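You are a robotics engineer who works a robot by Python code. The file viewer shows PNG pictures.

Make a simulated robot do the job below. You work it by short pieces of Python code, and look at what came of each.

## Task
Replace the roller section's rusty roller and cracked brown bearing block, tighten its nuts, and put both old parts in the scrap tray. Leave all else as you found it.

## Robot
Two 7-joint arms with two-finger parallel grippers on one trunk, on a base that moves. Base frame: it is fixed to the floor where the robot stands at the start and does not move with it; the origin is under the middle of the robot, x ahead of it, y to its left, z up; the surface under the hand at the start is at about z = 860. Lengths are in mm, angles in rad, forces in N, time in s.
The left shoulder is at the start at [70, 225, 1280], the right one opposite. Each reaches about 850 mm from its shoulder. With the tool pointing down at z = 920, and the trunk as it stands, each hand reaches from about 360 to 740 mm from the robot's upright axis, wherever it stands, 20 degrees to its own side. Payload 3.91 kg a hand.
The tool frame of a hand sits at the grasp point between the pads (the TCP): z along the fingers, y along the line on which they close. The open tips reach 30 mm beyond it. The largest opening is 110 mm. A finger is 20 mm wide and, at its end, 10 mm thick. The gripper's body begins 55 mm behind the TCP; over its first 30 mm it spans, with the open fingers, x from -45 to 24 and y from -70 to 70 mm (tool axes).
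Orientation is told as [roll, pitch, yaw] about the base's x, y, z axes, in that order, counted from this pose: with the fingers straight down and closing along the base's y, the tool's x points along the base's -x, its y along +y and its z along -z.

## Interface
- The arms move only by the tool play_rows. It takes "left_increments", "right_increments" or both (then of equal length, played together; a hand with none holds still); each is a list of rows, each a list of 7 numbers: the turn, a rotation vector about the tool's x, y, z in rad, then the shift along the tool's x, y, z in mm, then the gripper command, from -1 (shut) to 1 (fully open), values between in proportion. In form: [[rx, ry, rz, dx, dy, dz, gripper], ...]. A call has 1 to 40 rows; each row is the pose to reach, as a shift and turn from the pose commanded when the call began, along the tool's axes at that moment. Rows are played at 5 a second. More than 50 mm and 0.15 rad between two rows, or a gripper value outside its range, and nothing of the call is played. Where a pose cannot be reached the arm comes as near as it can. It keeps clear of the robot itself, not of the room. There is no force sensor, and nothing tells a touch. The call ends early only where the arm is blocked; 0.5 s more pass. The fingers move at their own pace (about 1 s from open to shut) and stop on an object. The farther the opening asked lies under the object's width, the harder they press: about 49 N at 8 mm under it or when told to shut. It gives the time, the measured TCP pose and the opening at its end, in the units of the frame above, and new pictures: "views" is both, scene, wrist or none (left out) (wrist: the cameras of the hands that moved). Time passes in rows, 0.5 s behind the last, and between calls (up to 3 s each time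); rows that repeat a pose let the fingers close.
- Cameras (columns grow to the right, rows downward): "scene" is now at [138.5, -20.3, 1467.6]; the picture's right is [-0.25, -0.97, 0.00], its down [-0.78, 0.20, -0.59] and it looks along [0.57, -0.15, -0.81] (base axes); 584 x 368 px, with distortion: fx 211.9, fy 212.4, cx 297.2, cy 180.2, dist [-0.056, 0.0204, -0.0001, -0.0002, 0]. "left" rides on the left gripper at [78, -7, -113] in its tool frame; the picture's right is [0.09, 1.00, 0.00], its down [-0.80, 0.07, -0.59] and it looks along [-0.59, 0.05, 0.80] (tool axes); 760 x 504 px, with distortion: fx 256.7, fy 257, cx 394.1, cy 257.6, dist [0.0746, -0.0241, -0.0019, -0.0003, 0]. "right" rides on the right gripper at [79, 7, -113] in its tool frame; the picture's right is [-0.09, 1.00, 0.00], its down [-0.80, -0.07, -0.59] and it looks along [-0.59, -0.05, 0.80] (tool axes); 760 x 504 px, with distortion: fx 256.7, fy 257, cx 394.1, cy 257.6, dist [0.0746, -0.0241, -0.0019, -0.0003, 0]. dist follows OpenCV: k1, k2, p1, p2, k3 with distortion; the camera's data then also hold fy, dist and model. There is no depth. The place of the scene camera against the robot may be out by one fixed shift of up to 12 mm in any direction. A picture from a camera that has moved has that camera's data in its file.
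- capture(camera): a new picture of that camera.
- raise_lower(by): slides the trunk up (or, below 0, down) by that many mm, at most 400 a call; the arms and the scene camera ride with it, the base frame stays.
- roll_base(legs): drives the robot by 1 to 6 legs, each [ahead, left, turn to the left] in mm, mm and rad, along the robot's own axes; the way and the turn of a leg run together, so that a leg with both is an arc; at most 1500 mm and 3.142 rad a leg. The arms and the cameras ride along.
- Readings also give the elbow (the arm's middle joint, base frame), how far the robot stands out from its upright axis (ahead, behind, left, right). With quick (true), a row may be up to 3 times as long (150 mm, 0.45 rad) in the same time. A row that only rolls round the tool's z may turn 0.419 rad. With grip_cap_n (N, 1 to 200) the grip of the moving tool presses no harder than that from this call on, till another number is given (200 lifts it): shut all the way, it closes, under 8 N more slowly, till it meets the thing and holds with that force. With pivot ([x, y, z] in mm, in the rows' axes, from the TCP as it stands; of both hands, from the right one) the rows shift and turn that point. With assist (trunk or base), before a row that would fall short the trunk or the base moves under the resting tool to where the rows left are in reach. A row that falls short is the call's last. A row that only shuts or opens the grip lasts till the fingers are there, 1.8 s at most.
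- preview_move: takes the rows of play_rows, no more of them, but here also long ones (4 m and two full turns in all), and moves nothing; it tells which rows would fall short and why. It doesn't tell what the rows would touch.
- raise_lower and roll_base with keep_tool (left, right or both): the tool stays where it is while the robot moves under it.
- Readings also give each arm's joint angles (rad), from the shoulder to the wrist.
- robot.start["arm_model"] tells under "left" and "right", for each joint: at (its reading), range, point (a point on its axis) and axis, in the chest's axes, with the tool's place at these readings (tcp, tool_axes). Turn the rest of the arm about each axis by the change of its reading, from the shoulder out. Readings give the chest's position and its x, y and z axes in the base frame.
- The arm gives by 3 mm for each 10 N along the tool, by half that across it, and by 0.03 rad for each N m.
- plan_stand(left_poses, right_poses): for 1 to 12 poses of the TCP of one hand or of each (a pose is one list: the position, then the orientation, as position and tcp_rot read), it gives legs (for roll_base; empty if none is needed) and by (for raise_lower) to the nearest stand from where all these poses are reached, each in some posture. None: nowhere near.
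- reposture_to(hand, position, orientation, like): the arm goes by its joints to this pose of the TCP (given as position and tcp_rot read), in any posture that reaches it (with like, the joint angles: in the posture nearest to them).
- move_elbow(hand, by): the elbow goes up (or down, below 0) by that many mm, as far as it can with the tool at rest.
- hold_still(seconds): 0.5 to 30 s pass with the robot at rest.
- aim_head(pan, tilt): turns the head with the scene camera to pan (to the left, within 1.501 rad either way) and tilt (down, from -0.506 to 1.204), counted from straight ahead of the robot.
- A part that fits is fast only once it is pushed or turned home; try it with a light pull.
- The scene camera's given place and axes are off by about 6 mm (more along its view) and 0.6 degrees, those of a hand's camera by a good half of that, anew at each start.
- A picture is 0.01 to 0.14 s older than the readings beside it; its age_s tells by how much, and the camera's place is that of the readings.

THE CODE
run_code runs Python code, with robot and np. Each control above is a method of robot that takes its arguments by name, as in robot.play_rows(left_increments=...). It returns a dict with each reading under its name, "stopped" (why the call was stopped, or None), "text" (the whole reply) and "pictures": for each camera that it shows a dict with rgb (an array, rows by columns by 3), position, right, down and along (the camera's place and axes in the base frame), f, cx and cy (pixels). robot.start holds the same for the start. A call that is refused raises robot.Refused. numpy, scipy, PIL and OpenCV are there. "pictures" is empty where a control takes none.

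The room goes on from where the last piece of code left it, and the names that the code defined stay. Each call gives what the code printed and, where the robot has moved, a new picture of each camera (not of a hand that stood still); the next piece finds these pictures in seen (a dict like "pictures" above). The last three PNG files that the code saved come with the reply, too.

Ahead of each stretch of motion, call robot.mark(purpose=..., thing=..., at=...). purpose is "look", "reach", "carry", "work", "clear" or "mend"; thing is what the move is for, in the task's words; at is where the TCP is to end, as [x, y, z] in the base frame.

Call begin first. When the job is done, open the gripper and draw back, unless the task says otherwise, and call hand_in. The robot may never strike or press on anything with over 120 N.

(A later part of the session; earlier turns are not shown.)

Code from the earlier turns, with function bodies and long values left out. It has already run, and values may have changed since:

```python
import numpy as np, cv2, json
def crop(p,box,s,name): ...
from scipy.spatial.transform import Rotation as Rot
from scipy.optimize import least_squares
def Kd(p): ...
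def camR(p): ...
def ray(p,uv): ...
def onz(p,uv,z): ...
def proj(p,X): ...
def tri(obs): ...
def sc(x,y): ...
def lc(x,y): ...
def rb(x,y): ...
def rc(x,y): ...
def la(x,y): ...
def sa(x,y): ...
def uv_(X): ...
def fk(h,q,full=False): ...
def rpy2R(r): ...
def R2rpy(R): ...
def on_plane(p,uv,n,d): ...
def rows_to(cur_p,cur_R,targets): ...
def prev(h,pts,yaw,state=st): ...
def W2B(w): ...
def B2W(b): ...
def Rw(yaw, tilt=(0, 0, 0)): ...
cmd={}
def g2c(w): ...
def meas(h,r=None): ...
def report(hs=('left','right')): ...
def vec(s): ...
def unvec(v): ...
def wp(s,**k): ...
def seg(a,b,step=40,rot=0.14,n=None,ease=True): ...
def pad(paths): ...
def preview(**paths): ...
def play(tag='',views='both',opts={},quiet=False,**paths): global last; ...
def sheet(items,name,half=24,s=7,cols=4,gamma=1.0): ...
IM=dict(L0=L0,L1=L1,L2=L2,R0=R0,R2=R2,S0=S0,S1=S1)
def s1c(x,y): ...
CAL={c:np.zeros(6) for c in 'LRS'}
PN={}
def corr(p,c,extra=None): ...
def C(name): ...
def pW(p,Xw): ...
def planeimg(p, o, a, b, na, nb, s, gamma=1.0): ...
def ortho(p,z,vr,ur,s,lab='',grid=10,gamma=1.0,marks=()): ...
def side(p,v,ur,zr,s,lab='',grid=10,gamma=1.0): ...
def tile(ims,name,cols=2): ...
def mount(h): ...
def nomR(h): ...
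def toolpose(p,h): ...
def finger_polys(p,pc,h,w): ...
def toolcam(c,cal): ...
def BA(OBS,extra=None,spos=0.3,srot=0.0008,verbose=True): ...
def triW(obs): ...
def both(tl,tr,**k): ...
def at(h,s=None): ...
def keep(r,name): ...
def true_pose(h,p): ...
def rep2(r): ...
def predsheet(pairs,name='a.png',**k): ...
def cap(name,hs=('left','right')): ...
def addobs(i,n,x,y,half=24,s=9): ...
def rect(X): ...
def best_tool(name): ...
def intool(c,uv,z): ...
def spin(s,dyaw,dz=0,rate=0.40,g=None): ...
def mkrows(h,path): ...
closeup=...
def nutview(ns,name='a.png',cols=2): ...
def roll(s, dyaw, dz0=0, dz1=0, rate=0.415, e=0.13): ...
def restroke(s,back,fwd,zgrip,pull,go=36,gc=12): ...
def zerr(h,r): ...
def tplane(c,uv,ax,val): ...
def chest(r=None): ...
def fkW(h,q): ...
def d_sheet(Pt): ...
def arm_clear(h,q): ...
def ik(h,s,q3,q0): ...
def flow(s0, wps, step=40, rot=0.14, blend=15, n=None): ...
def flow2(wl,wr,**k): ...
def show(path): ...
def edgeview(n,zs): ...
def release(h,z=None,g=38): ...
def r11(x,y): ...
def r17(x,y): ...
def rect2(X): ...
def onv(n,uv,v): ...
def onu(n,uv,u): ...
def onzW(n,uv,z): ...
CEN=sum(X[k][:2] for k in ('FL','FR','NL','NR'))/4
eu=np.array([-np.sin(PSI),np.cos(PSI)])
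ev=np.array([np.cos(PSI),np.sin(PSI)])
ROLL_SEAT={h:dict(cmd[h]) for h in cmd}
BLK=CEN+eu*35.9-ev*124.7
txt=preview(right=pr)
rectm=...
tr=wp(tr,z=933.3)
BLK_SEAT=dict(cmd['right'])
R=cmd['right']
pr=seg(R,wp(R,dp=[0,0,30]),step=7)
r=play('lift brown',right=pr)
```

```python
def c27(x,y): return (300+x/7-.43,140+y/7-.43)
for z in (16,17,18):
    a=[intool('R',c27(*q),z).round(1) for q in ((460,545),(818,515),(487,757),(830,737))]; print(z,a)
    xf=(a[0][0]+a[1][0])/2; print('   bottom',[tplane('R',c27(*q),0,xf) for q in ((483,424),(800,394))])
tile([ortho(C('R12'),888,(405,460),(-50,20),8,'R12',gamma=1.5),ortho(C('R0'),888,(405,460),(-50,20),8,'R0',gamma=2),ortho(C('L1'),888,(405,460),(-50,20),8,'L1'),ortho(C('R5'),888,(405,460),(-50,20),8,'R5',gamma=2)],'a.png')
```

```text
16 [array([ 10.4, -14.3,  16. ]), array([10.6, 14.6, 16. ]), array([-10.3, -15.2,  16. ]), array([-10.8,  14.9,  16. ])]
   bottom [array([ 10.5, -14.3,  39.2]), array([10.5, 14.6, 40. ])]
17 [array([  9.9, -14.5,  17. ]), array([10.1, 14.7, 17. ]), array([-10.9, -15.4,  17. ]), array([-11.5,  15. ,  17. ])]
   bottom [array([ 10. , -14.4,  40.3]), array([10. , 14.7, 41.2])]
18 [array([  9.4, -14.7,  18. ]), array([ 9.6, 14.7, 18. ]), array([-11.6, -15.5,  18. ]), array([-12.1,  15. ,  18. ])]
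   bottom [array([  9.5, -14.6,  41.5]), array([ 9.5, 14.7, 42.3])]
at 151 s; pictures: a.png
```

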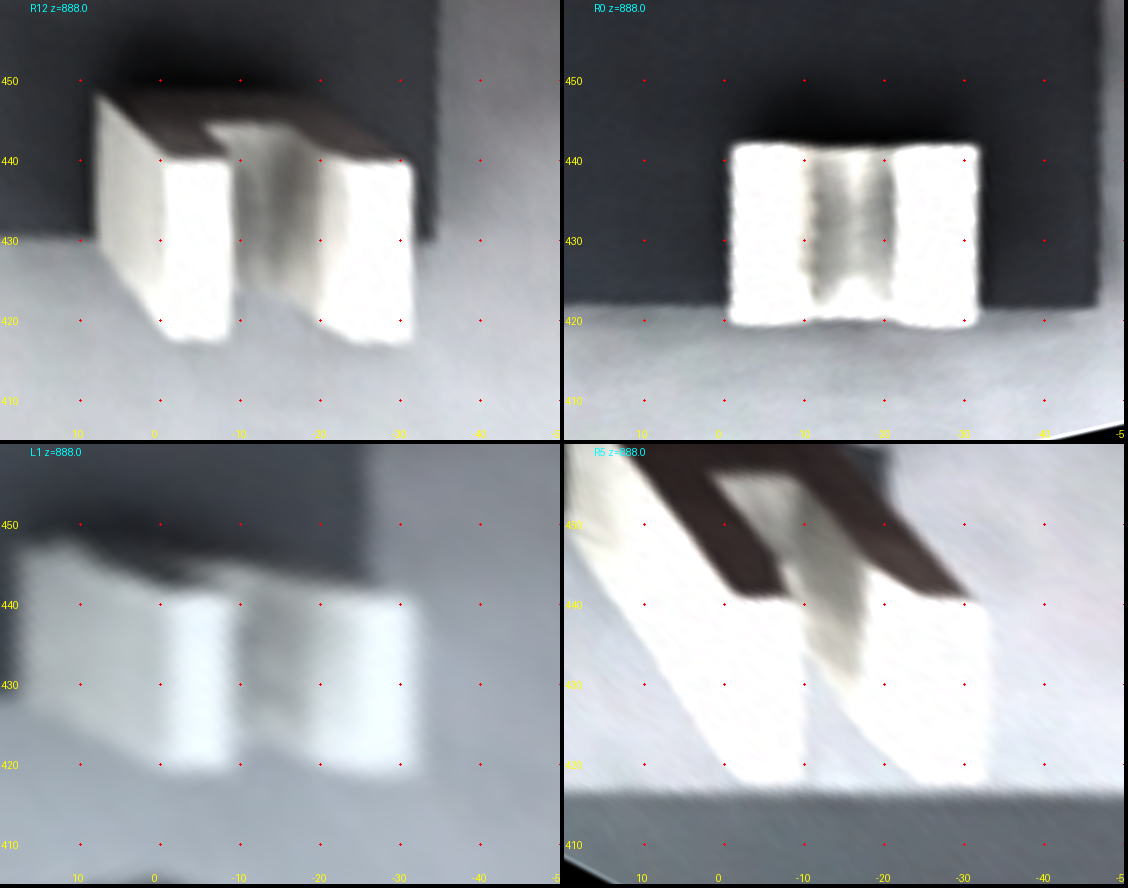

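```python
R=cmd['right']; tr=wp(R,p=[468,-152,905.5])
pr=flow(R,[wp(R,z=1000,step=25,blend=18),wp(tr,z=1000,blend=35),wp(tr,z=918,blend=1,step=30),wp(tr,step=8)],step=46)
show(pr); txt=preview(right=pr); print(len(pr),txt)
if txt.startswith('every'):
    r=play('brown down',right=pr); keep(r,'28'); print(zerr('right',r))
```

```text
[454.4 300.3 975.7] 3.13 [0. 0. 0.] 18
[454.8 287.5 999.6] 3.13 [0. 0. 0.] 18
[ 456.2  242.1 1000. ] 3.13 [0. 0. 0.] 18
[ 457.5  196.4 1000. ] 3.13 [0. 0. 0.] 18
[ 458.9  150.8 1000. ] 3.13 [0. 0. 0.] 18
[ 460.3  105.1 1000. ] 3.13 [0. 0. 0.] 18
[ 461.6   59.5 1000. ] 3.13 [0. 0. 0.] 18
[ 463.    13.8 1000. ] 3.13 [0. 0. 0.] 18
[ 464.4  -31.8 1000. ] 3.13 [0. 0. 0.] 18
[ 465.8  -77.5 1000. ] 3.13 [0. 0. 0.] 18
[ 467.1 -123.   999.7] 3.13 [0. 0. 0.] 18
[ 468.  -150.7  977.1] 3.13 [0. 0. 0.] 18
[ 468.  -152.   946.8] 3.13 [0. 0. 0.] 18
[ 468.  -152.   917.6] 3.13 [0. 0. 0.] 18
[ 468.  -152.   909.5] 3.13 [0. 0. 0.] 18
[ 468.  -152.   905.5] 3.13 [0. 0. 0.] 18
16 every row is in reach
right W [ 465.6 -152.2  907.7] err [-2.4 -0.2  2.2] yaw 3.133 roterr [-0.001  0.003  0.004] grip 29.0 q [1.789, 1.449, -2.199, 2.094, -1.197, -0.182, -0.96] elbow [ 249. -310. 1280.]
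t 155.6 stopped None chest [187.1, 159.0, 1279.1]
1.2763351041104443
at 156 s; pictures: scene, right
```

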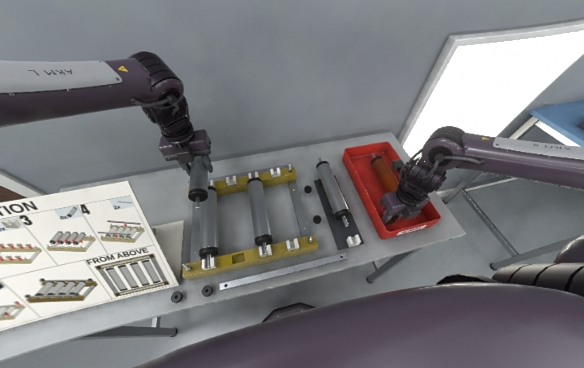

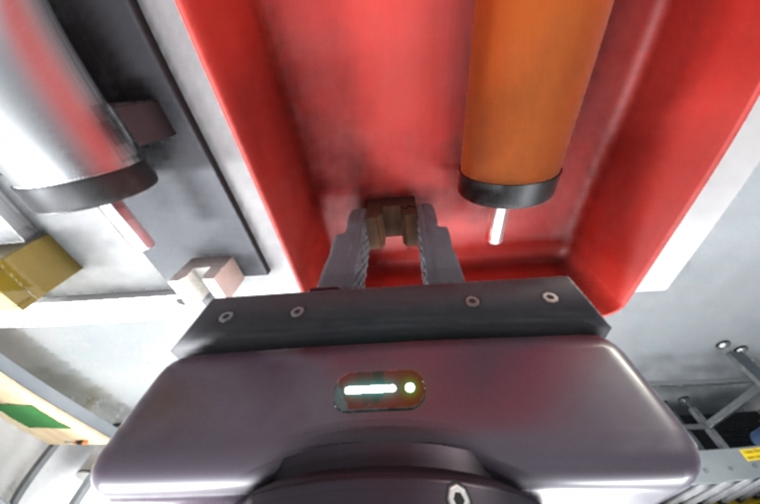

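```python
R=cmd['right']; pr=[wp(R,g=42)]
tr=wp(R,p=[430.6+2.0,-16.3-0.3,934],g=44)
pr+=flow(pr[-1],[wp(pr[-1],z=968,step=28,blend=14),wp(tr,z=962,blend=18),wp(tr,step=18)],step=40)
txt=preview(right=pr); print(len(pr),txt)
if txt.startswith('every'):
    robot.mark(purpose='reach',thing='new bearing block',at=at('right',wp(tr,z=904)))
    r=play('hover new block',right=pr); keep(r,'29'); rep2(r)
    tile([ortho(C('R29'),888,(405,460),(-50,20),12,'R29',gamma=1.5,marks=[rectm((430.6,-16.3),11,15)])],'a.png')
```

```text
9 every row is in reach
right W [433.1 -17.1 936. ] err [ 0.5 -0.5  2. ] yaw 3.133 roterr [-0.003  0.008  0.002] grip 44.1 q [1.745, 1.093, -2.107, 2.363, -1.244, -0.208, -0.347] elbow [ 351. -272. 1294.]
t 159.1 stopped None chest [188.8, 160.0, 1279.3]
 cam-derived right [431.9 -16.5 934.7] err [-0.7  0.1  0.7] rot [-4.  7.  3.]
at 159 s; pictures: scene, right, a.png
```

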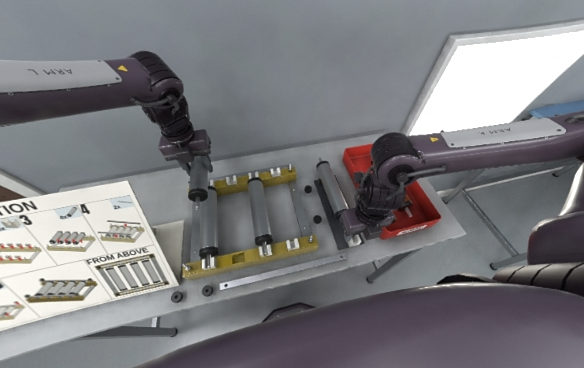

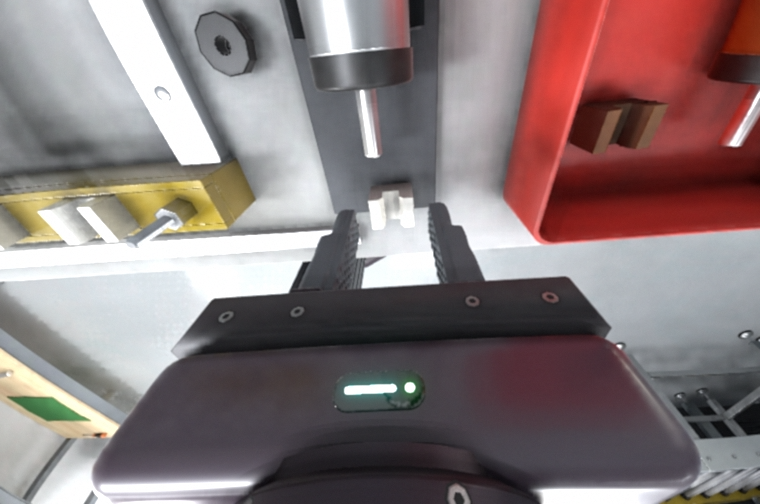

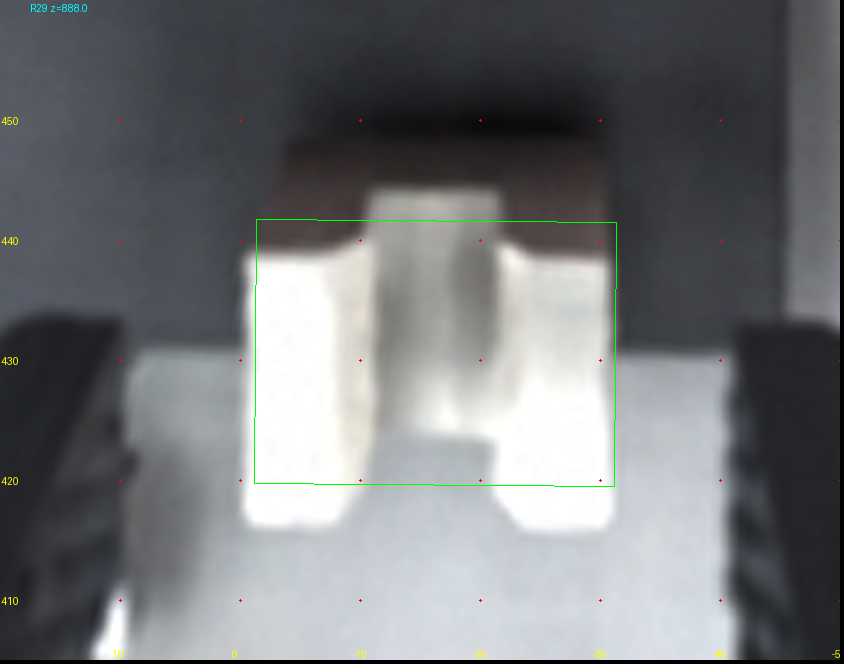

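```python
R=cmd['right']; tr=wp(R,dp=[-2.6,0.6,0],g=42); tr=wp(tr,z=904.5)
pr=seg(R,tr,step=11); pr+=[wp(pr[-1],g=18)]
r=play('grip new block',right=pr); keep(r,'30'); rep2(r)
closeup(['R30','R26'],box=(330,170,460,270),s=6,g=1.3)
```

```text
right W [428.  -17.1 906.4] err [-2.  -1.1  1.9] yaw 3.133 roterr [-0.002  0.005  0.004] grip 29.1 q [1.663, 1.073, -2.142, 2.321, -1.173, -0.295, -0.386] elbow [ 355. -271. 1284.]
t 160.8 stopped None chest [188.8, 159.9, 1279.3]
 cam-derived right [427.1 -16.3 904.4] err [-2.9 -0.3 -0.1] rot [-3.  4.  4.]
at 161 s; pictures: scene, right, a.png
```

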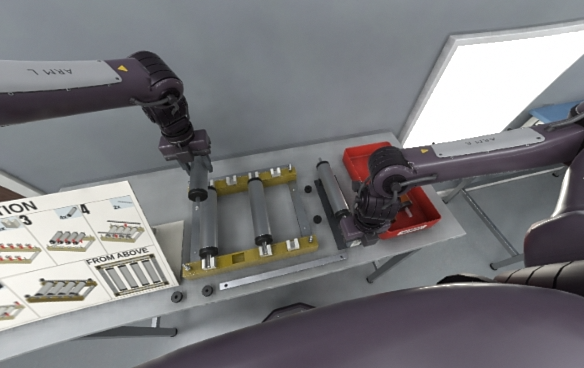

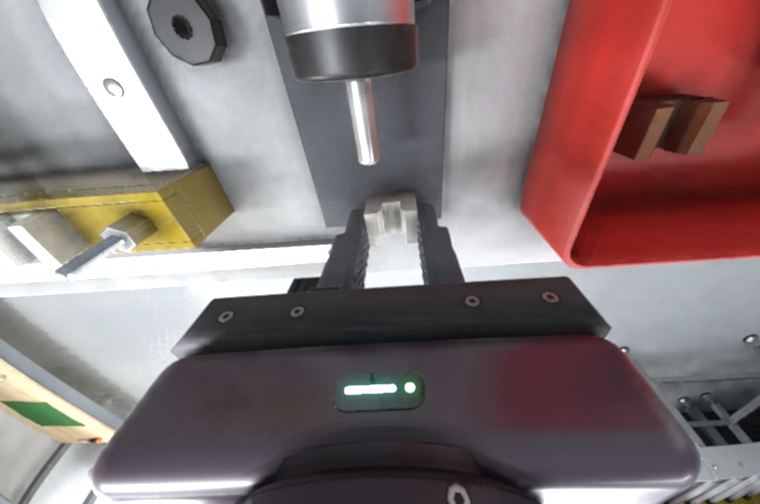

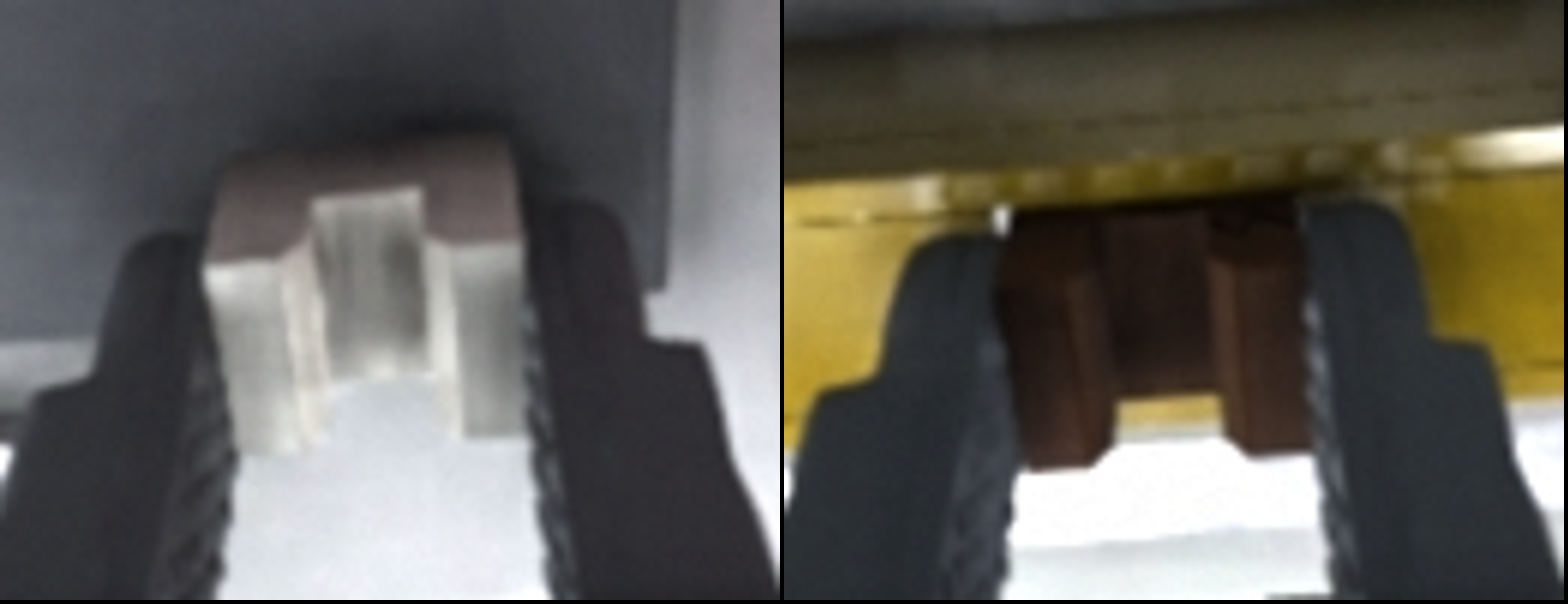

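```python
def c30(x,y): return (330+x/6-.42,170+y/6-.42)
def fitblock(uvs):
    M=np.array([(11,-15,0),(11,15,0),(-11,-15,0),(-11,15,0),(11,-15,24),(11,15,24)],float); tc=toolcam('R',CAL['R'])
    f=lambda x:(proj(tc,Rot.from_rotvec([0,x[3],x[4]]).apply(M)+x[:3])-np.array(uvs)).ravel()
    s=least_squares(f,[0,0,17,0,0]); return s.x.round(3),s.fun.round(1)
print(fitblock([c27(*q) for q in ((460,545),(818,515),(487,757),(830,737),(483,424),(800,394))]))
print(fitblock([c30(*q) for q in ((205,268),(523,240),(236,455),(530,436),(226,160),(508,134))]))
R=cmd['right']; tr=wp(BLK_SEAT,dp=[-2.3,0,14.5],g=18)
pr=flow(R,[wp(R,z=1000,step=30,blend=18),wp(tr,z=1000,blend=25),wp(tr,z=962,blend=1,step=25),wp(tr,step=9)],step=46)
show(pr); txt=preview(right=pr); print(len(pr),txt)
if txt.startswith('every'):
    robot.mark(purpose='carry',thing='new bearing block',at=at('right',wp(tr,z=933)))
    r=play('new block over pocket',right=pr); keep(r,'31'); rep2(r)
    closeup(['R31'],box=(300,140,500,270),s=7,g=1)
```

```text
(array([-2.3130e+00, -1.7700e-01,  1.9824e+01,  1.0000e-03,  4.0000e-03]), array([-0.3, -0.4,  0.1,  0. ,  1.1,  0.5, -0.6,  0. , -0.4, -0.4,  0.1,
        0.3]))
(array([ 1.068e+00, -9.300e-02,  1.742e+01,  1.700e-02,  0.000e+00]), array([-0. , -0.3, -0. ,  0.1,  0.5,  0.4, -0.1,  0. , -0.2, -0.3, -0.2,
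        0.2]))
[430.  -16.  919.1] 3.13 [0. 0. 0.] 18
[430.  -16.  948.3] 3.13 [0. 0. 0.] 18
[430.  -16.  977.5] 3.13 [0. 0. 0.] 18
[ 431.4    3.7 1000. ] 3.13 [0. 0. 0.] 18
[ 434.5   48.4 1000. ] 3.13 [0. 0. 0.] 18
[ 437.6   93.1 1000. ] 3.13 [0. 0. 0.] 18
[ 440.7  137.7 1000. ] 3.13 [0. 0. 0.] 18
[ 443.9  182.4 1000. ] 3.13 [0. 0. 0.] 18
[ 447.   227.1 1000. ] 3.13 [0. 0. 0.] 18
[ 450.1  271.8 1000. ] 3.13 [0. 0. 0.] 18
[452.1 300.1 984.2] 3.13 [0. 0. 0.] 18
[452.1 300.3 960.9] 3.13 [0. 0. 0.] 18
[452.1 300.3 952.2] 3.13 [0. 0. 0.] 18
[452.1 300.3 947.8] 3.13 [0. 0. 0.] 18
14 every row is in reach
right W [449.7 296.6 949.7] err [-2.4 -3.8  1.9] yaw 3.133 roterr [-0.001  0.005  0.002] grip 29.1 q [1.752, -0.108, -1.936, 1.784, -1.157, 0.096, 0.318] elbow [ 488.   37. 1328.]
t 164.7 stopped None chest [189.4, 161.4, 1280.8]
 cam-derived right [450.  297.6 948. ] err [-2.1 -2.8  0.2] rot [-0.  3.  4.]
at 165 s; pictures: scene, right, a.png
```

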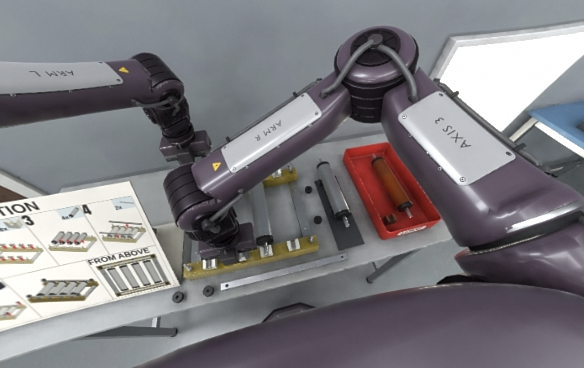

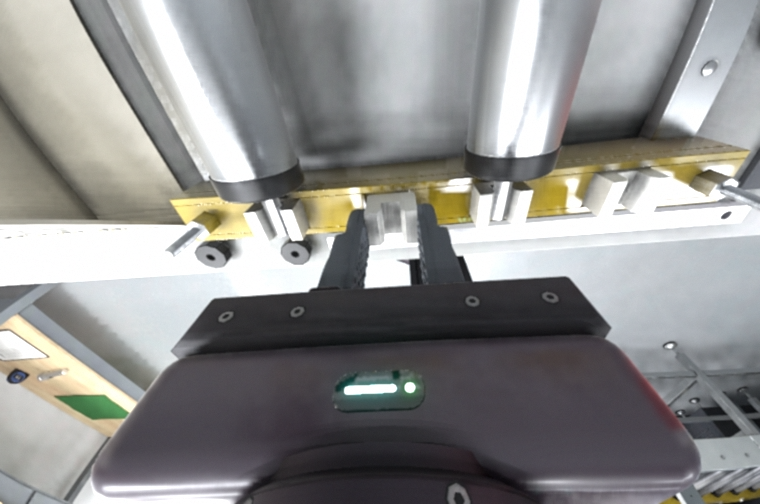

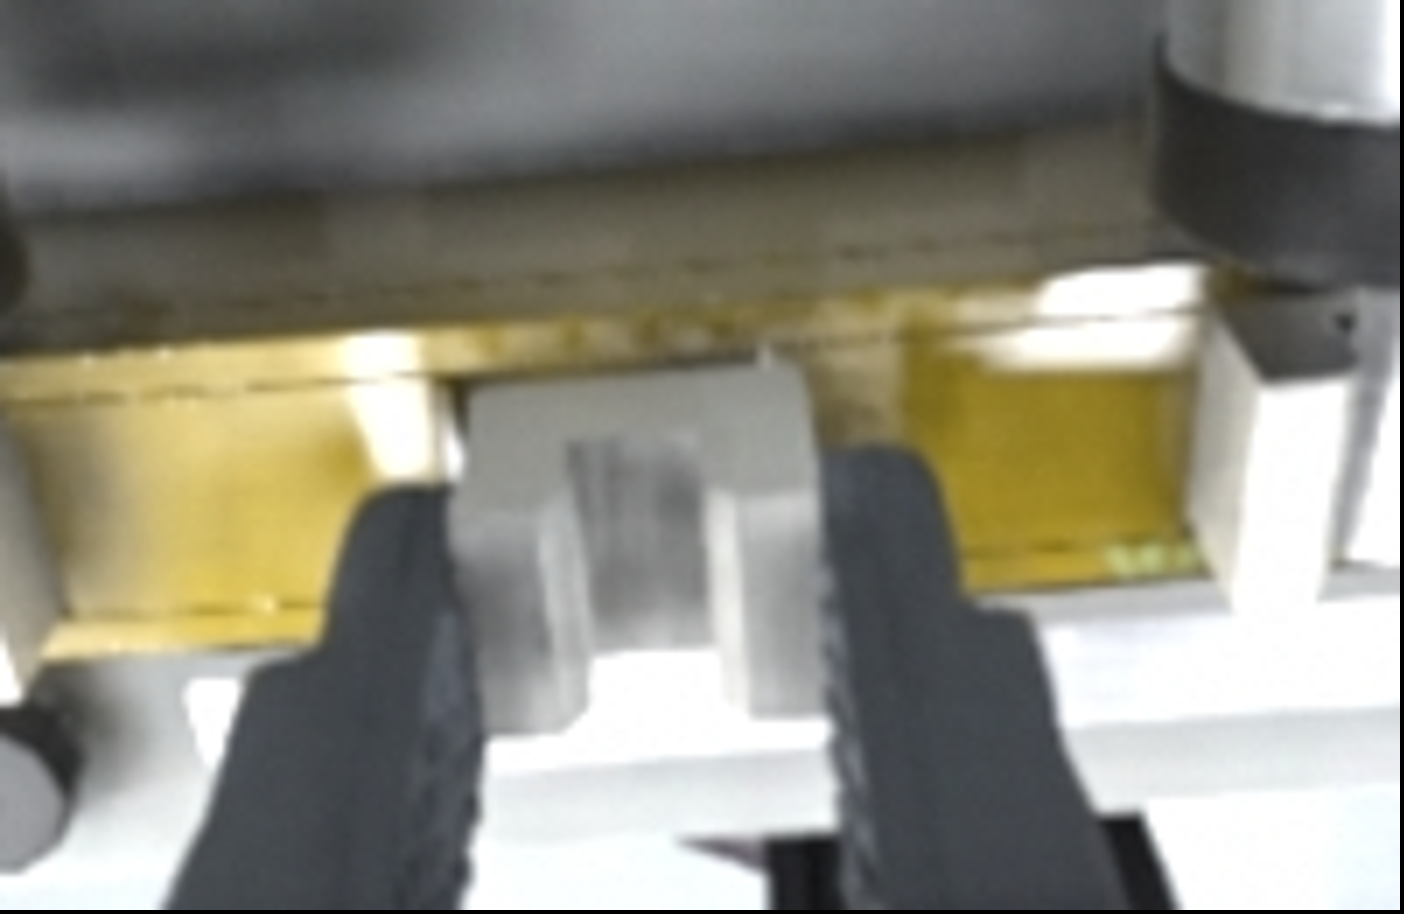

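```python
def gray(im): return cv2.cvtColor(np.array(im),cv2.COLOR_RGB2GRAY).astype(np.float32)
def gradmag(a,sig):
    a=cv2.GaussianBlur(a,(0,0),sig); return np.sqrt(np.hypot(cv2.Sobel(a,cv2.CV_32F,1,0),cv2.Sobel(a,cv2.CV_32F,0,1)))
def match(pref,pnew,Xw,half=9,search=5,s=5):
    o=lambda h:(Xw[0]+h,Xw[1]+h,Xw[2])
    a=gray(planeimg(pref,o(half),(0,-1,0),(-1,0,0),2*half,2*half,s)); b=gray(planeimg(pnew,o(half+search),(0,-1,0),(-1,0,0),2*(half+search),2*(half+search),s))
    m=cv2.matchTemplate(b,a,cv2.TM_CCOEFF_NORMED); j,i=np.unravel_index(m.argmax(),m.shape); sc_=m.max()
    if 0<i<m.shape[1]-1 and 0<j<m.shape[0]-1:
        di=.5*(m[j,i-1]-m[j,i+1])/(m[j,i-1]-2*m[j,i]+m[j,i+1]); dj=.5*(m[j-1,i]-m[j+1,i])/(m[j-1,i]-2*m[j,i]+m[j+1,i])
    else: return None,0
    return np.array(Xw)+[-(j+dj-search*s)/s,-(i+di-search*s)/s,0],sc_
def register(new,ref,pts,minsc=.8,verbose=True,srot=.003,**k):
    pr_,pn_=C(ref),corr(IM[new],CAL[new[0]]); Xs=[];uv=[]
    for Xw in pts:
        Y,sc_=match(pr_,pn_,Xw,**k)
        if verbose: print('  ',np.round(Xw,0),None if Y is None else (Y-Xw).round(2)[:2],round(float(sc_),2))
        if Y is not None and sc_>minsc: Xs.append(Xw); uv.append(pW(pn_,Y)[0])
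    Xs=np.array(Xs);uv=np.array(uv)
    f=lambda x:np.r_[((pW(corr(IM[new],CAL[new[0]],x),Xs)-uv)/.3).ravel(),x[:3]/1.6,x[3:]/srot]
    s_=least_squares(f,np.zeros(6),x_scale=[1,1,1,.005,.005,.005],loss='soft_l1'); PN[new]=s_.x
    print(new,'registered on',len(Xs),'pts, res px',(s_.fun[:-6]*.3).round(1),'corr',s_.x[:3].round(2),(s_.x[3:]*1e3).round(1))
    return best_tool(new)
def yawof(R): return np.arctan2(-R[0,1],R[1,1])
# reference points, as they lie in the reference picture
ptsB=[onzW('R26',q,z) for q,z in (((209,265),873),((295,263),873),((736,74),869),((286,224),917),((250,222),917),((497,207),917),((540,203),917),((628,192),917),((680,187),917),((172,214),902),((235,200),912),((530,178),912))]
t,Rr=register('R31','R26',ptsB)
t0,R0r=best_tool('R26'); print('ref tool',t0.round(2),yawof(R0r).round(4),'new tool',t.round(2),yawof(Rr).round(4))
print('old block centre',(t0+R0r@[-1.5,-0.15,18.7+12]).round(2),'new block centre',(t+Rr@[1.3,-0.1,17.2+20]).round(2))
def fp(t,R,x0,z): return [tuple((t+R@[x0+a*11,-0.1+b*15,z])[:2]) for a,b in ((-1,-1),(1,-1),(1,1),(-1,1),(-1,-1))]
tile([ortho(C('R31'),902,(430,480),(265,335),12,'R31',marks=[fp(t,Rr,1.3,41)]),ortho(C('R27'),902,(430,480),(265,335),12,'R27')],'a.png',1)
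```

```text
[405. 461. 873.] [ 0.05 -0.22] 1.0
   [401. 389. 873.] [-0.19  0.05] 0.92
   [504. 106. 869.] [ 0.08 -0.24] 0.97
   [461. 361. 917.] [0.17 0.11] 0.99
   [464. 381. 917.] [0.08 0.09] 0.98
   [462. 242. 917.] [-0.06 -0.35] 0.97
   [462. 220. 917.] [ 0.01 -0.09] 0.98
   [463. 177. 917.] [-0.48 -1.43] 0.85
   [463. 153. 917.] [-0.4  -1.28] 0.76
   [466. 434. 902.] [-0.06 -0.05] 0.97
   [476. 386. 912.] [ 0.99 -0.99] 1.0
   [474. 226. 912.] [0.86 0.05] 0.99
R31 registered on 11 pts, res px [-0.1  0.1  0.1 -0.1  0.2  0.1  0.3  0.1  0.2 -0.1 -0.3 -0.1  0.2 -0.1
 -1.8 -0.7 -0.  -0.2 -0.8  1.5  0.2  1.4] corr [0.09 0.35 0.27] [ 2.  -1.  -0.7]
ref tool [451.82 300.66 933.75] 3.139 new tool [449.82 297.62 947.86] 3.1367
old block centre [450.31 300.92 903.05] new block centre [451.09 297.74 910.66]
at 165 s; pictures: a.png
```

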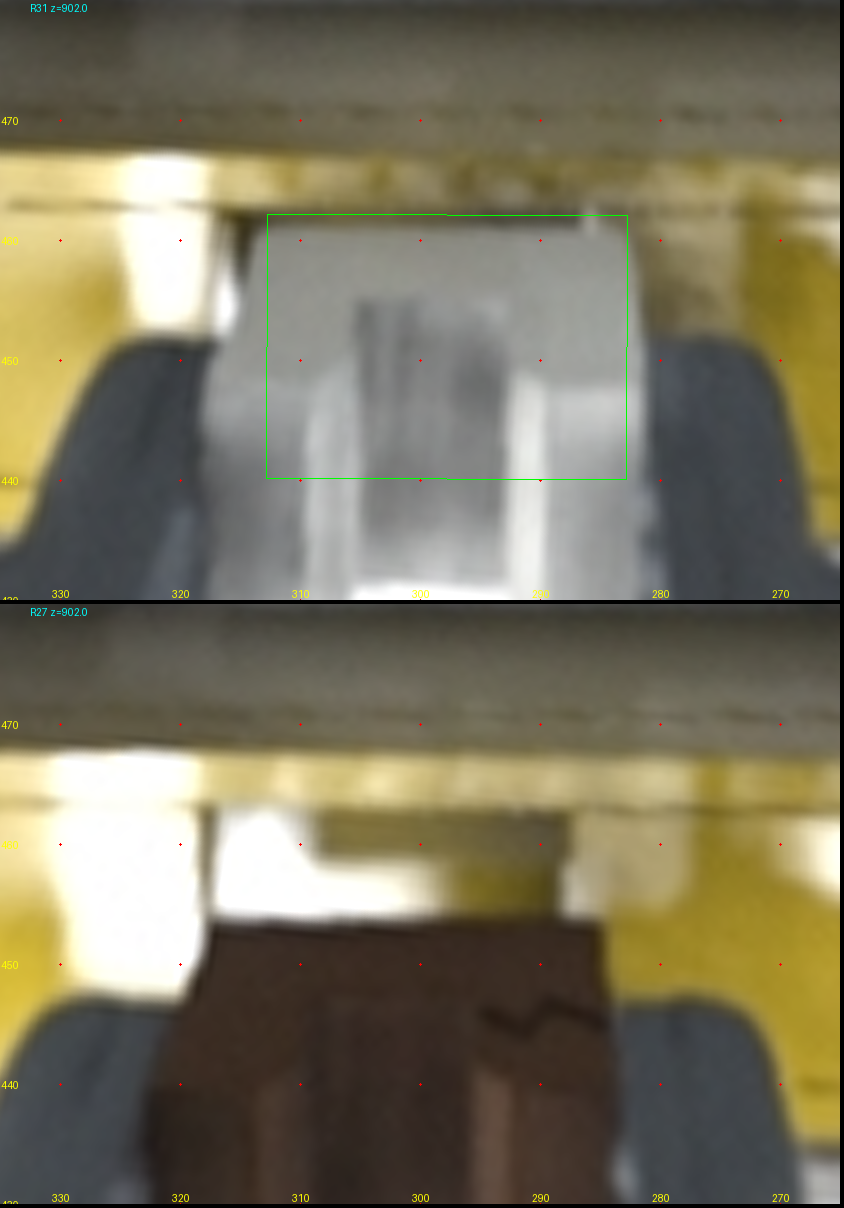

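```python
R=cmd['right']; tr=wp(R,dp=[-0.4,3.2,-2.5])
r=play('new block align',right=seg(R,tr,n=2),views='wrist'); keep(r,'32')
t,Rr=register('R32','R26',ptsB[:7]+ptsB[9:10],verbose=False)
print('tool',t.round(2),yawof(Rr).round(4),'new block centre',(t+Rr@[1.6,-0.1,41]).round(2))
tile([ortho(C('R32'),902,(430,480),(265,335),12,'R32',marks=[fp(t,Rr,1.6,41)])],'a.png',1)
```

```text
right W [449.2 301.9 947.3] err [-2.5 -1.7  2. ] yaw 3.133 roterr [-0.001  0.005  0.002] grip 29.1 q [1.745, -0.122, -1.939, 1.768, -1.157, 0.094, 0.318] elbow [ 490.   41. 1327.]
t 165.5 stopped None chest [189.5, 161.6, 1280.8]
R32 registered on 8 pts, res px [-0.   0.2 -0.1 -0.1  0.   0.   0.2  0.1  0.1  0.  -0.2  0.   0.  -0.1
 -0.1 -0.2] corr [ 0.86 -0.66  0.21] [ 0.1 -1.  -1.1]
tool [449.42 301.17 945.35] 3.1356 new block centre [451.02 301.29 904.35]
at 165 s; pictures: scene, right, a.png
```

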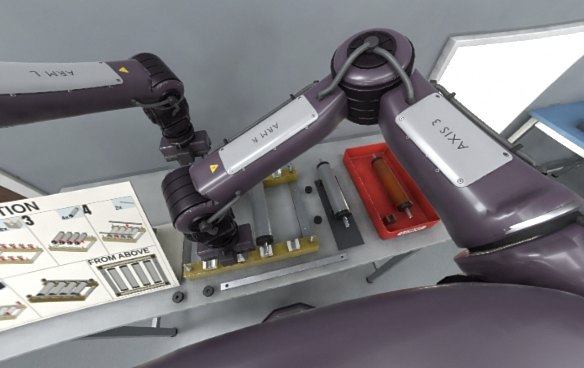

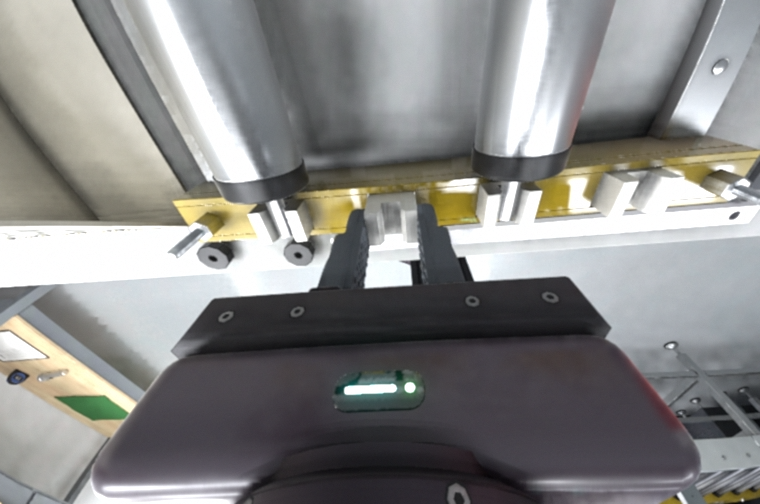

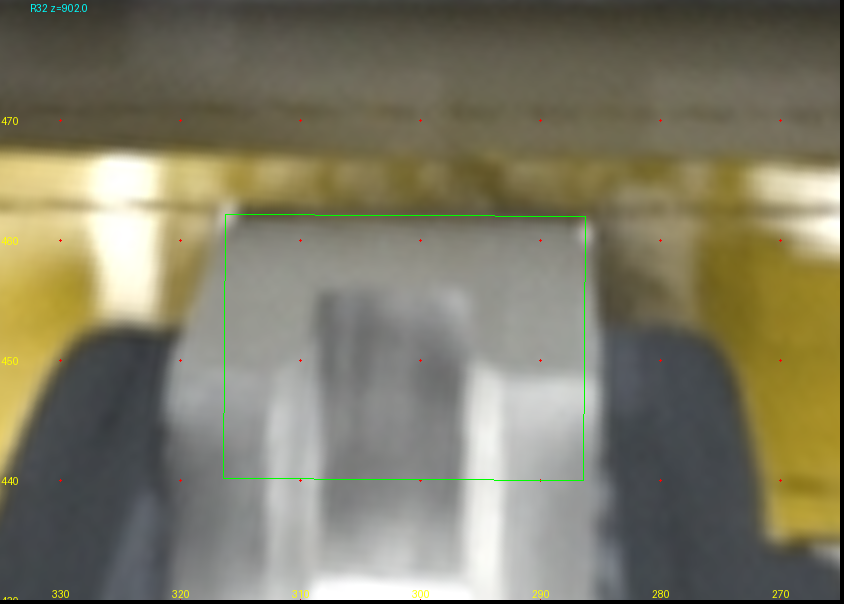

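```python
R=cmd['right']; tr=wp(R,dp=[0,-0.2,-15.5])
robot.mark(purpose='work',thing='new bearing block',at=at('right',tr))
r=play('new block in',right=seg(R,tr,step=4),views='wrist'); keep(r,'33')
t,Rr=register('R33','R26',ptsB[:7]+ptsB[9:10],verbose=False)
print('tool',t.round(2),yawof(Rr).round(4),'new block centre',(t+Rr@[1.6,-0.1,41]).round(2))
tile([ortho(C('R33'),917,(430,480),(205,395),8,'R33'),ortho(C('R26'),917,(430,480),(205,395),8,'R26')],'a.png',1)
```

```text
right W [449.5 302.2 934.5] err [-2.2 -1.2  4.7] yaw 3.133 roterr [-0.002  0.003  0.002] grip 29.1 q [1.719, -0.136, -1.963, 1.744, -1.141, 0.075, 0.305] elbow [ 488.   46. 1316.]
t 166.6 stopped None chest [187.4, 161.2, 1282.4]
R33 registered on 7 pts, res px [ 0.  -0.   0.   0.2  0.   0.   0.2 -0.  -0.   0.  -0.  -0.1 -0.2 -0. ] corr [ 1.31  0.21 -1.29] [-1.3 -1.1 -2. ]
tool [449.42 301.86 933.16] 3.1364 new block centre [450.92 301.95 892.16]
at 167 s; pictures: scene, right, a.png
```

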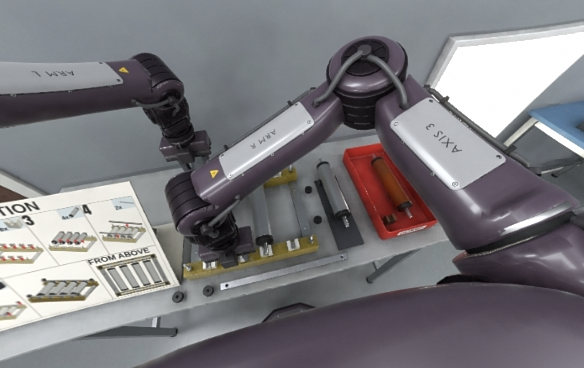

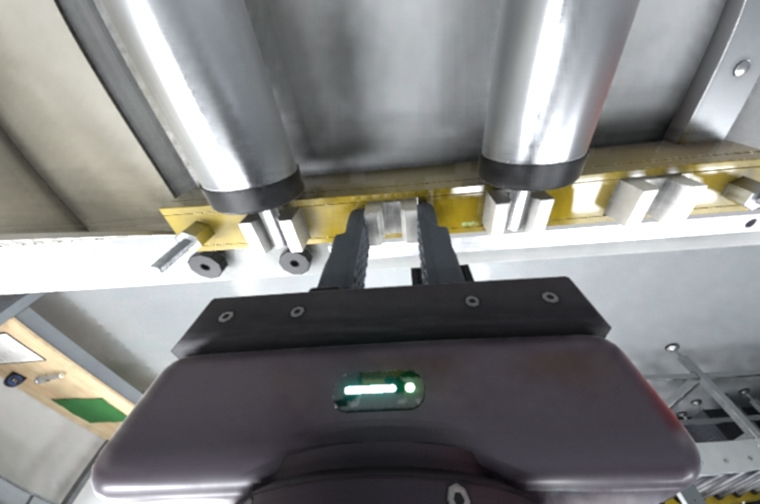

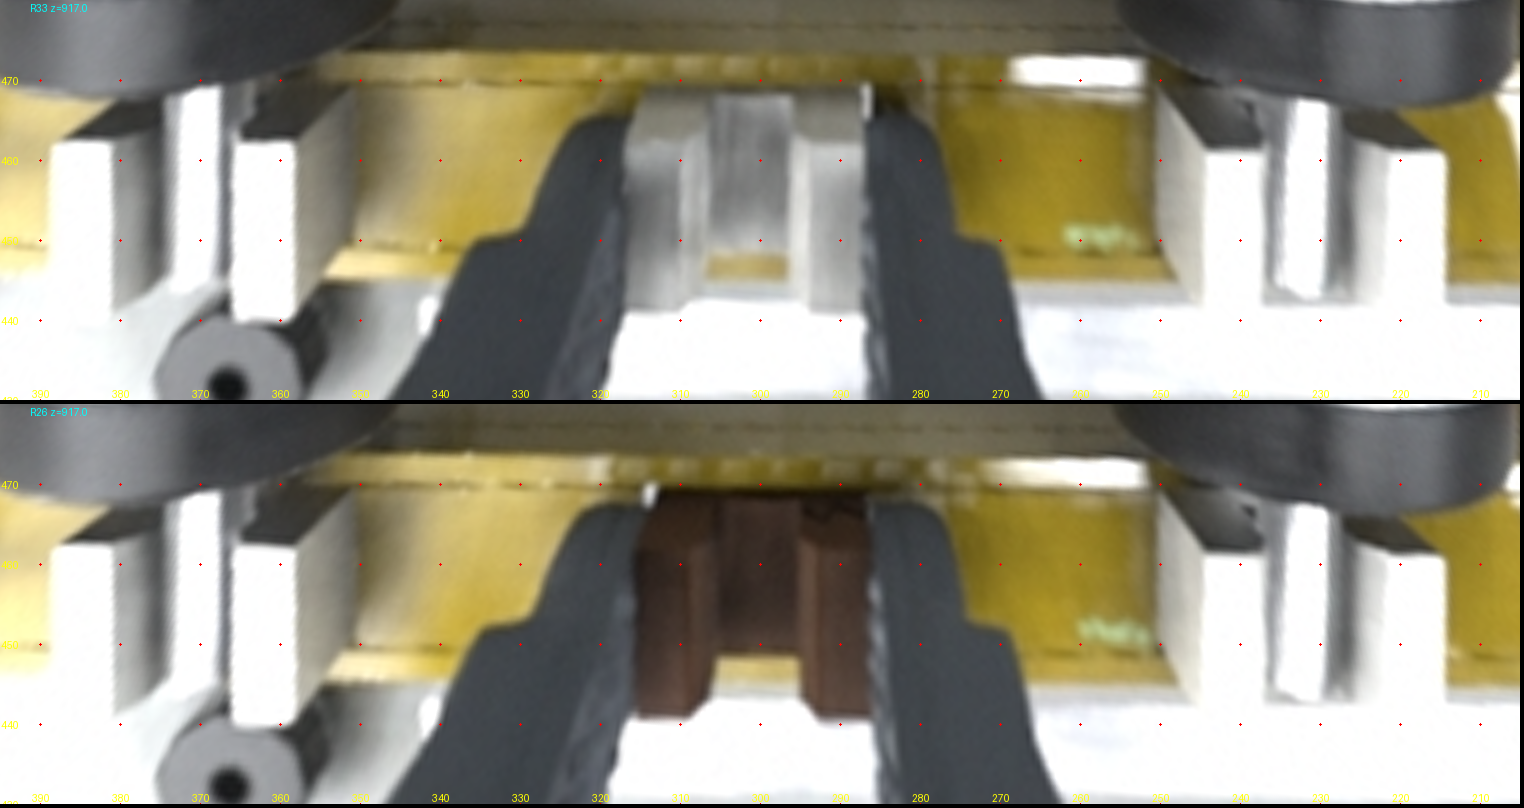

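```python
print('near tip',triW([('R30',(369,160.5)),('R29',(373,154.5)),('R12',(542,114)),('R0',rc(309,412)),('R28',(148,247))]))
print('far tip',triW([('R17',(745,318.5)),('L2',(720,72)),('R3',(288,240)),('R4',(257,248))]))
z=893
tile([ortho(C(n),z,(455,760),(-60,40),3,n,grid=20) for n in ('R0','R2','R30','R3')],'a.png',4)
```

```text
near tip (array([469.6,  -9.6, 893.3]), [0.2, 1.1, 0.3, 1.8, 1.1])
far tip (array([737. , -11.3, 895. ]), [1.9, 2.1, 0.8, 1.7])
at 167 s; pictures: a.png
```

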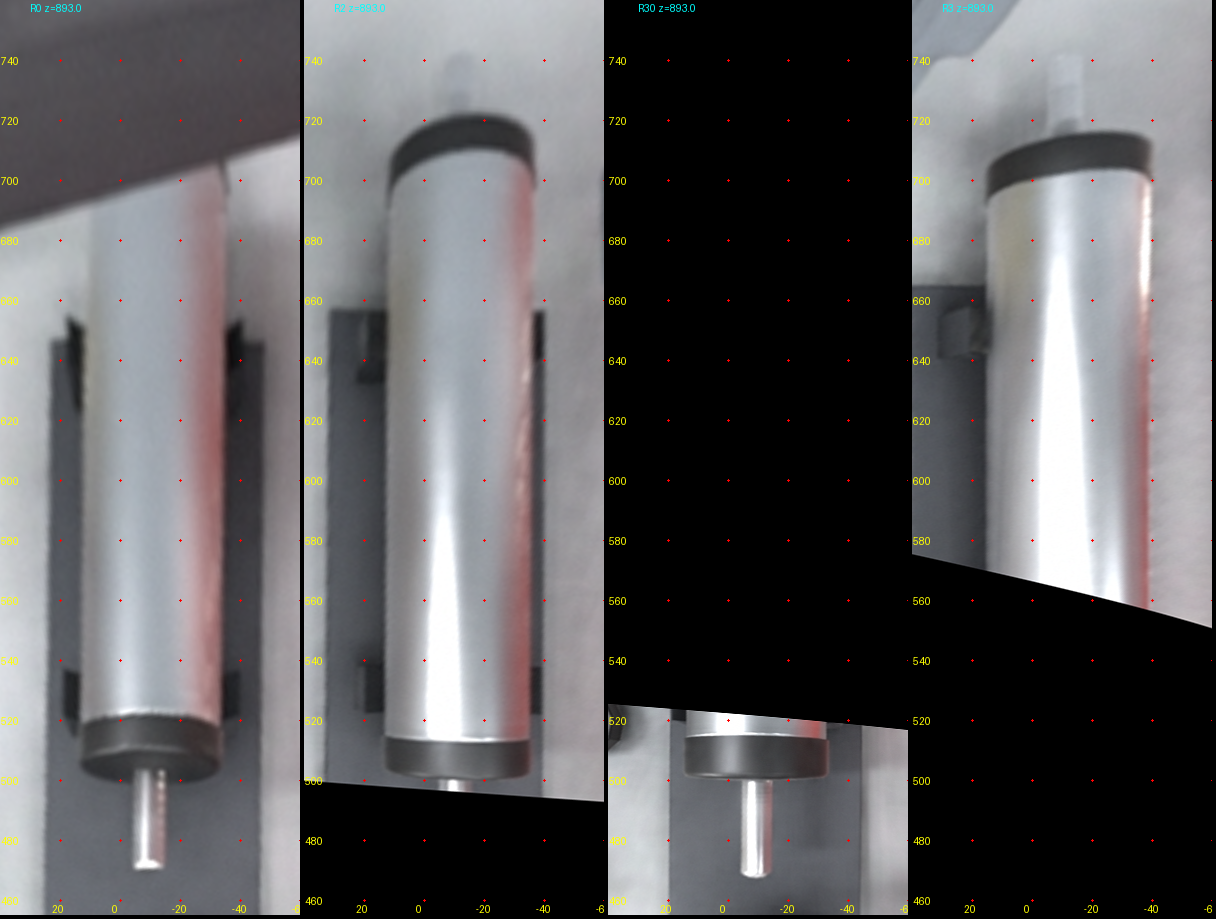

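```python
R=cmd['right']; L=cmd['left']
pr=[wp(R,dp=[0,0,2]),wp(R,dp=[0,0,2],g=42)]
tr=wp(R,p=[605.3,-10.8,962],g=58)
pr+=flow(pr[-1],[wp(pr[-1],z=995,step=28,blend=18),wp(tr,p=[490,130,1000],g=52,blend=60),wp(tr,z=992,blend=20),wp(tr,step=25)],step=46)
tl=wp(ROLL_SEAT['left'],dp=[0,0,17])
pl=[dict(L)]*7+flow(L,[wp(tl,z=1010,blend=25),wp(tl,z=960,blend=1,step=28),wp(tl,step=12)],step=38)
for i in range(max(len(pl),len(pr))): print(pl[min(i,len(pl)-1)]['p'].round(0),pr[min(i,len(pr)-1)]['p'].round(0))
txt=preview(left=pl,right=pr); print(txt)
if txt.startswith('every'):
    robot.mark(purpose='carry',thing='good roller back to its blocks (right hand on to the new roller)',at=at('left',ROLL_SEAT['left']))
    r=play('roller2 over seat',left=pl,right=pr); keep(r,'34'); rep2(r)
```

```text
[ 702.  374. 1010.] [452. 303. 932.]
[ 702.  374. 1010.] [452. 303. 932.]
[ 702.  374. 1010.] [452. 303. 946.]
[ 702.  374. 1010.] [452. 303. 973.]
[ 702.  374. 1010.] [456. 285. 996.]
[ 702.  374. 1010.] [466. 241. 997.]
[ 702.  374. 1010.] [475. 197. 998.]
[ 687.  365. 1010.] [488. 153. 999.]
[ 656.  347. 1010.] [507. 113. 999.]
[ 625.  329. 1010.] [534.  76. 997.]
[ 594.  310. 1009.] [562.  42. 995.]
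[578. 301. 988.] [591.   7. 993.]
[578. 301. 962.] [605. -11. 974.]
[578. 301. 949.] [605. -11. 962.]
[578. 301. 944.] [605. -11. 962.]
every row is in reach
left W [575.4 302.1 943.6] err [-2.6  0.9  0.1] yaw -3.151 roterr [-0.003  0.002 -0.003] grip 46.6 q [1.843, 0.401, -2.145, 1.805, -1.059, 0.138, -0.218] elbow [ 470.  538. 1344.]
right W [602.8 -11.3 962.9] err [-2.5 -0.5  0.9] yaw 3.133 roterr [ 0.004  0.002 -0.004] grip 58.2 q [1.925, 0.731, -2.215, 1.806, -1.119, 0.162, -0.529] elbow [ 421. -202. 1353.]
t 171.4 stopped None chest [188.4, 159.6, 1279.2]
 cam-derived left [576.4 301.9 944.7] err [-1.6  0.7  1.2] rot [-4.  0. -5.]
 cam-derived right [602.8  -8.  962.5] err [-2.5  2.8  0.5] rot [ 3.  2. -1.]
at 171 s; pictures: scene, right, left
```

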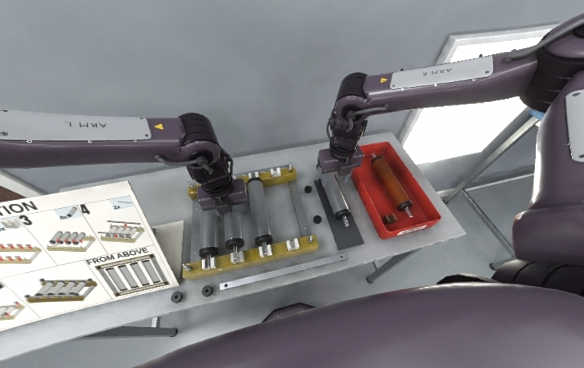

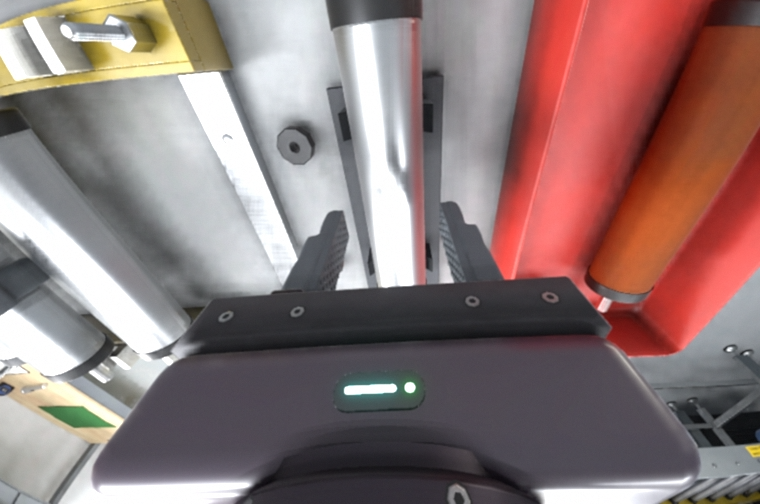

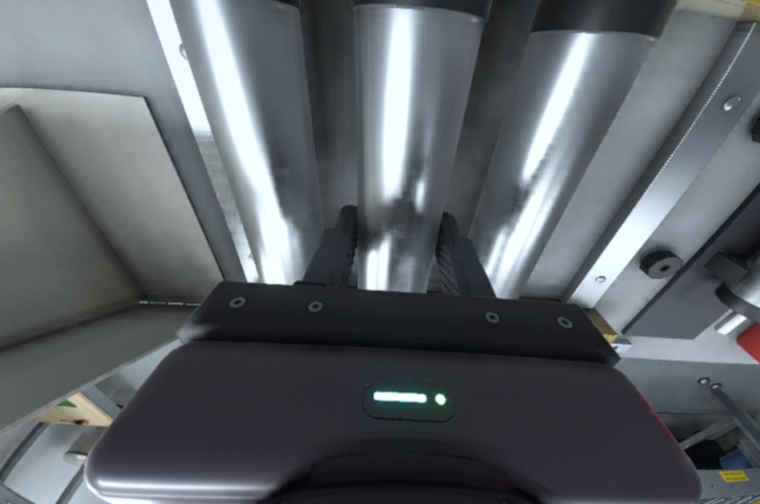

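```python
ptsL=[onzW('L23',q,z) for q,z in (((120,101),862),((527,28),925),((690,38),925),((127,316),862))]
t,Rr=register('L34','L23',ptsL,half=10); t0,R0r=best_tool('L23'); print(t0.round(1),yawof(R0r).round(4),t.round(1),yawof(Rr).round(4))
tile([ortho(C('L23'),912,(480,690),(200,400),3,'L23',grid=20),ortho(C('L34'),912,(480,690),(200,400),3,'L34',grid=20),ortho(C('R34'),894,(510,720),(-60,40),3,'R34',grid=20)],'a.png',3)
crop(seen['scene'],(180,150,330,290),7,'b.png')
```

```text
[624. 464. 862.] [-0.59 -1.04] 0.99
   [666. 266. 925.] [ 1.55 -1.7 ] 0.96
   [667. 212. 925.] None 0.0
   [435. 556. 862.] [0.14 0.13] 0.95
L34 registered on 3 pts, res px [-0.2 -3.1 -0.   0.1  0.6  0.3] corr [-1.7   1.83  1.39] [ 6.9 -0.7 -0.5]
[577.1 301.5 927. ] 3.1283 [574.7 303.6 944.2] 3.1277
at 171 s; pictures: a.png, b.png
```

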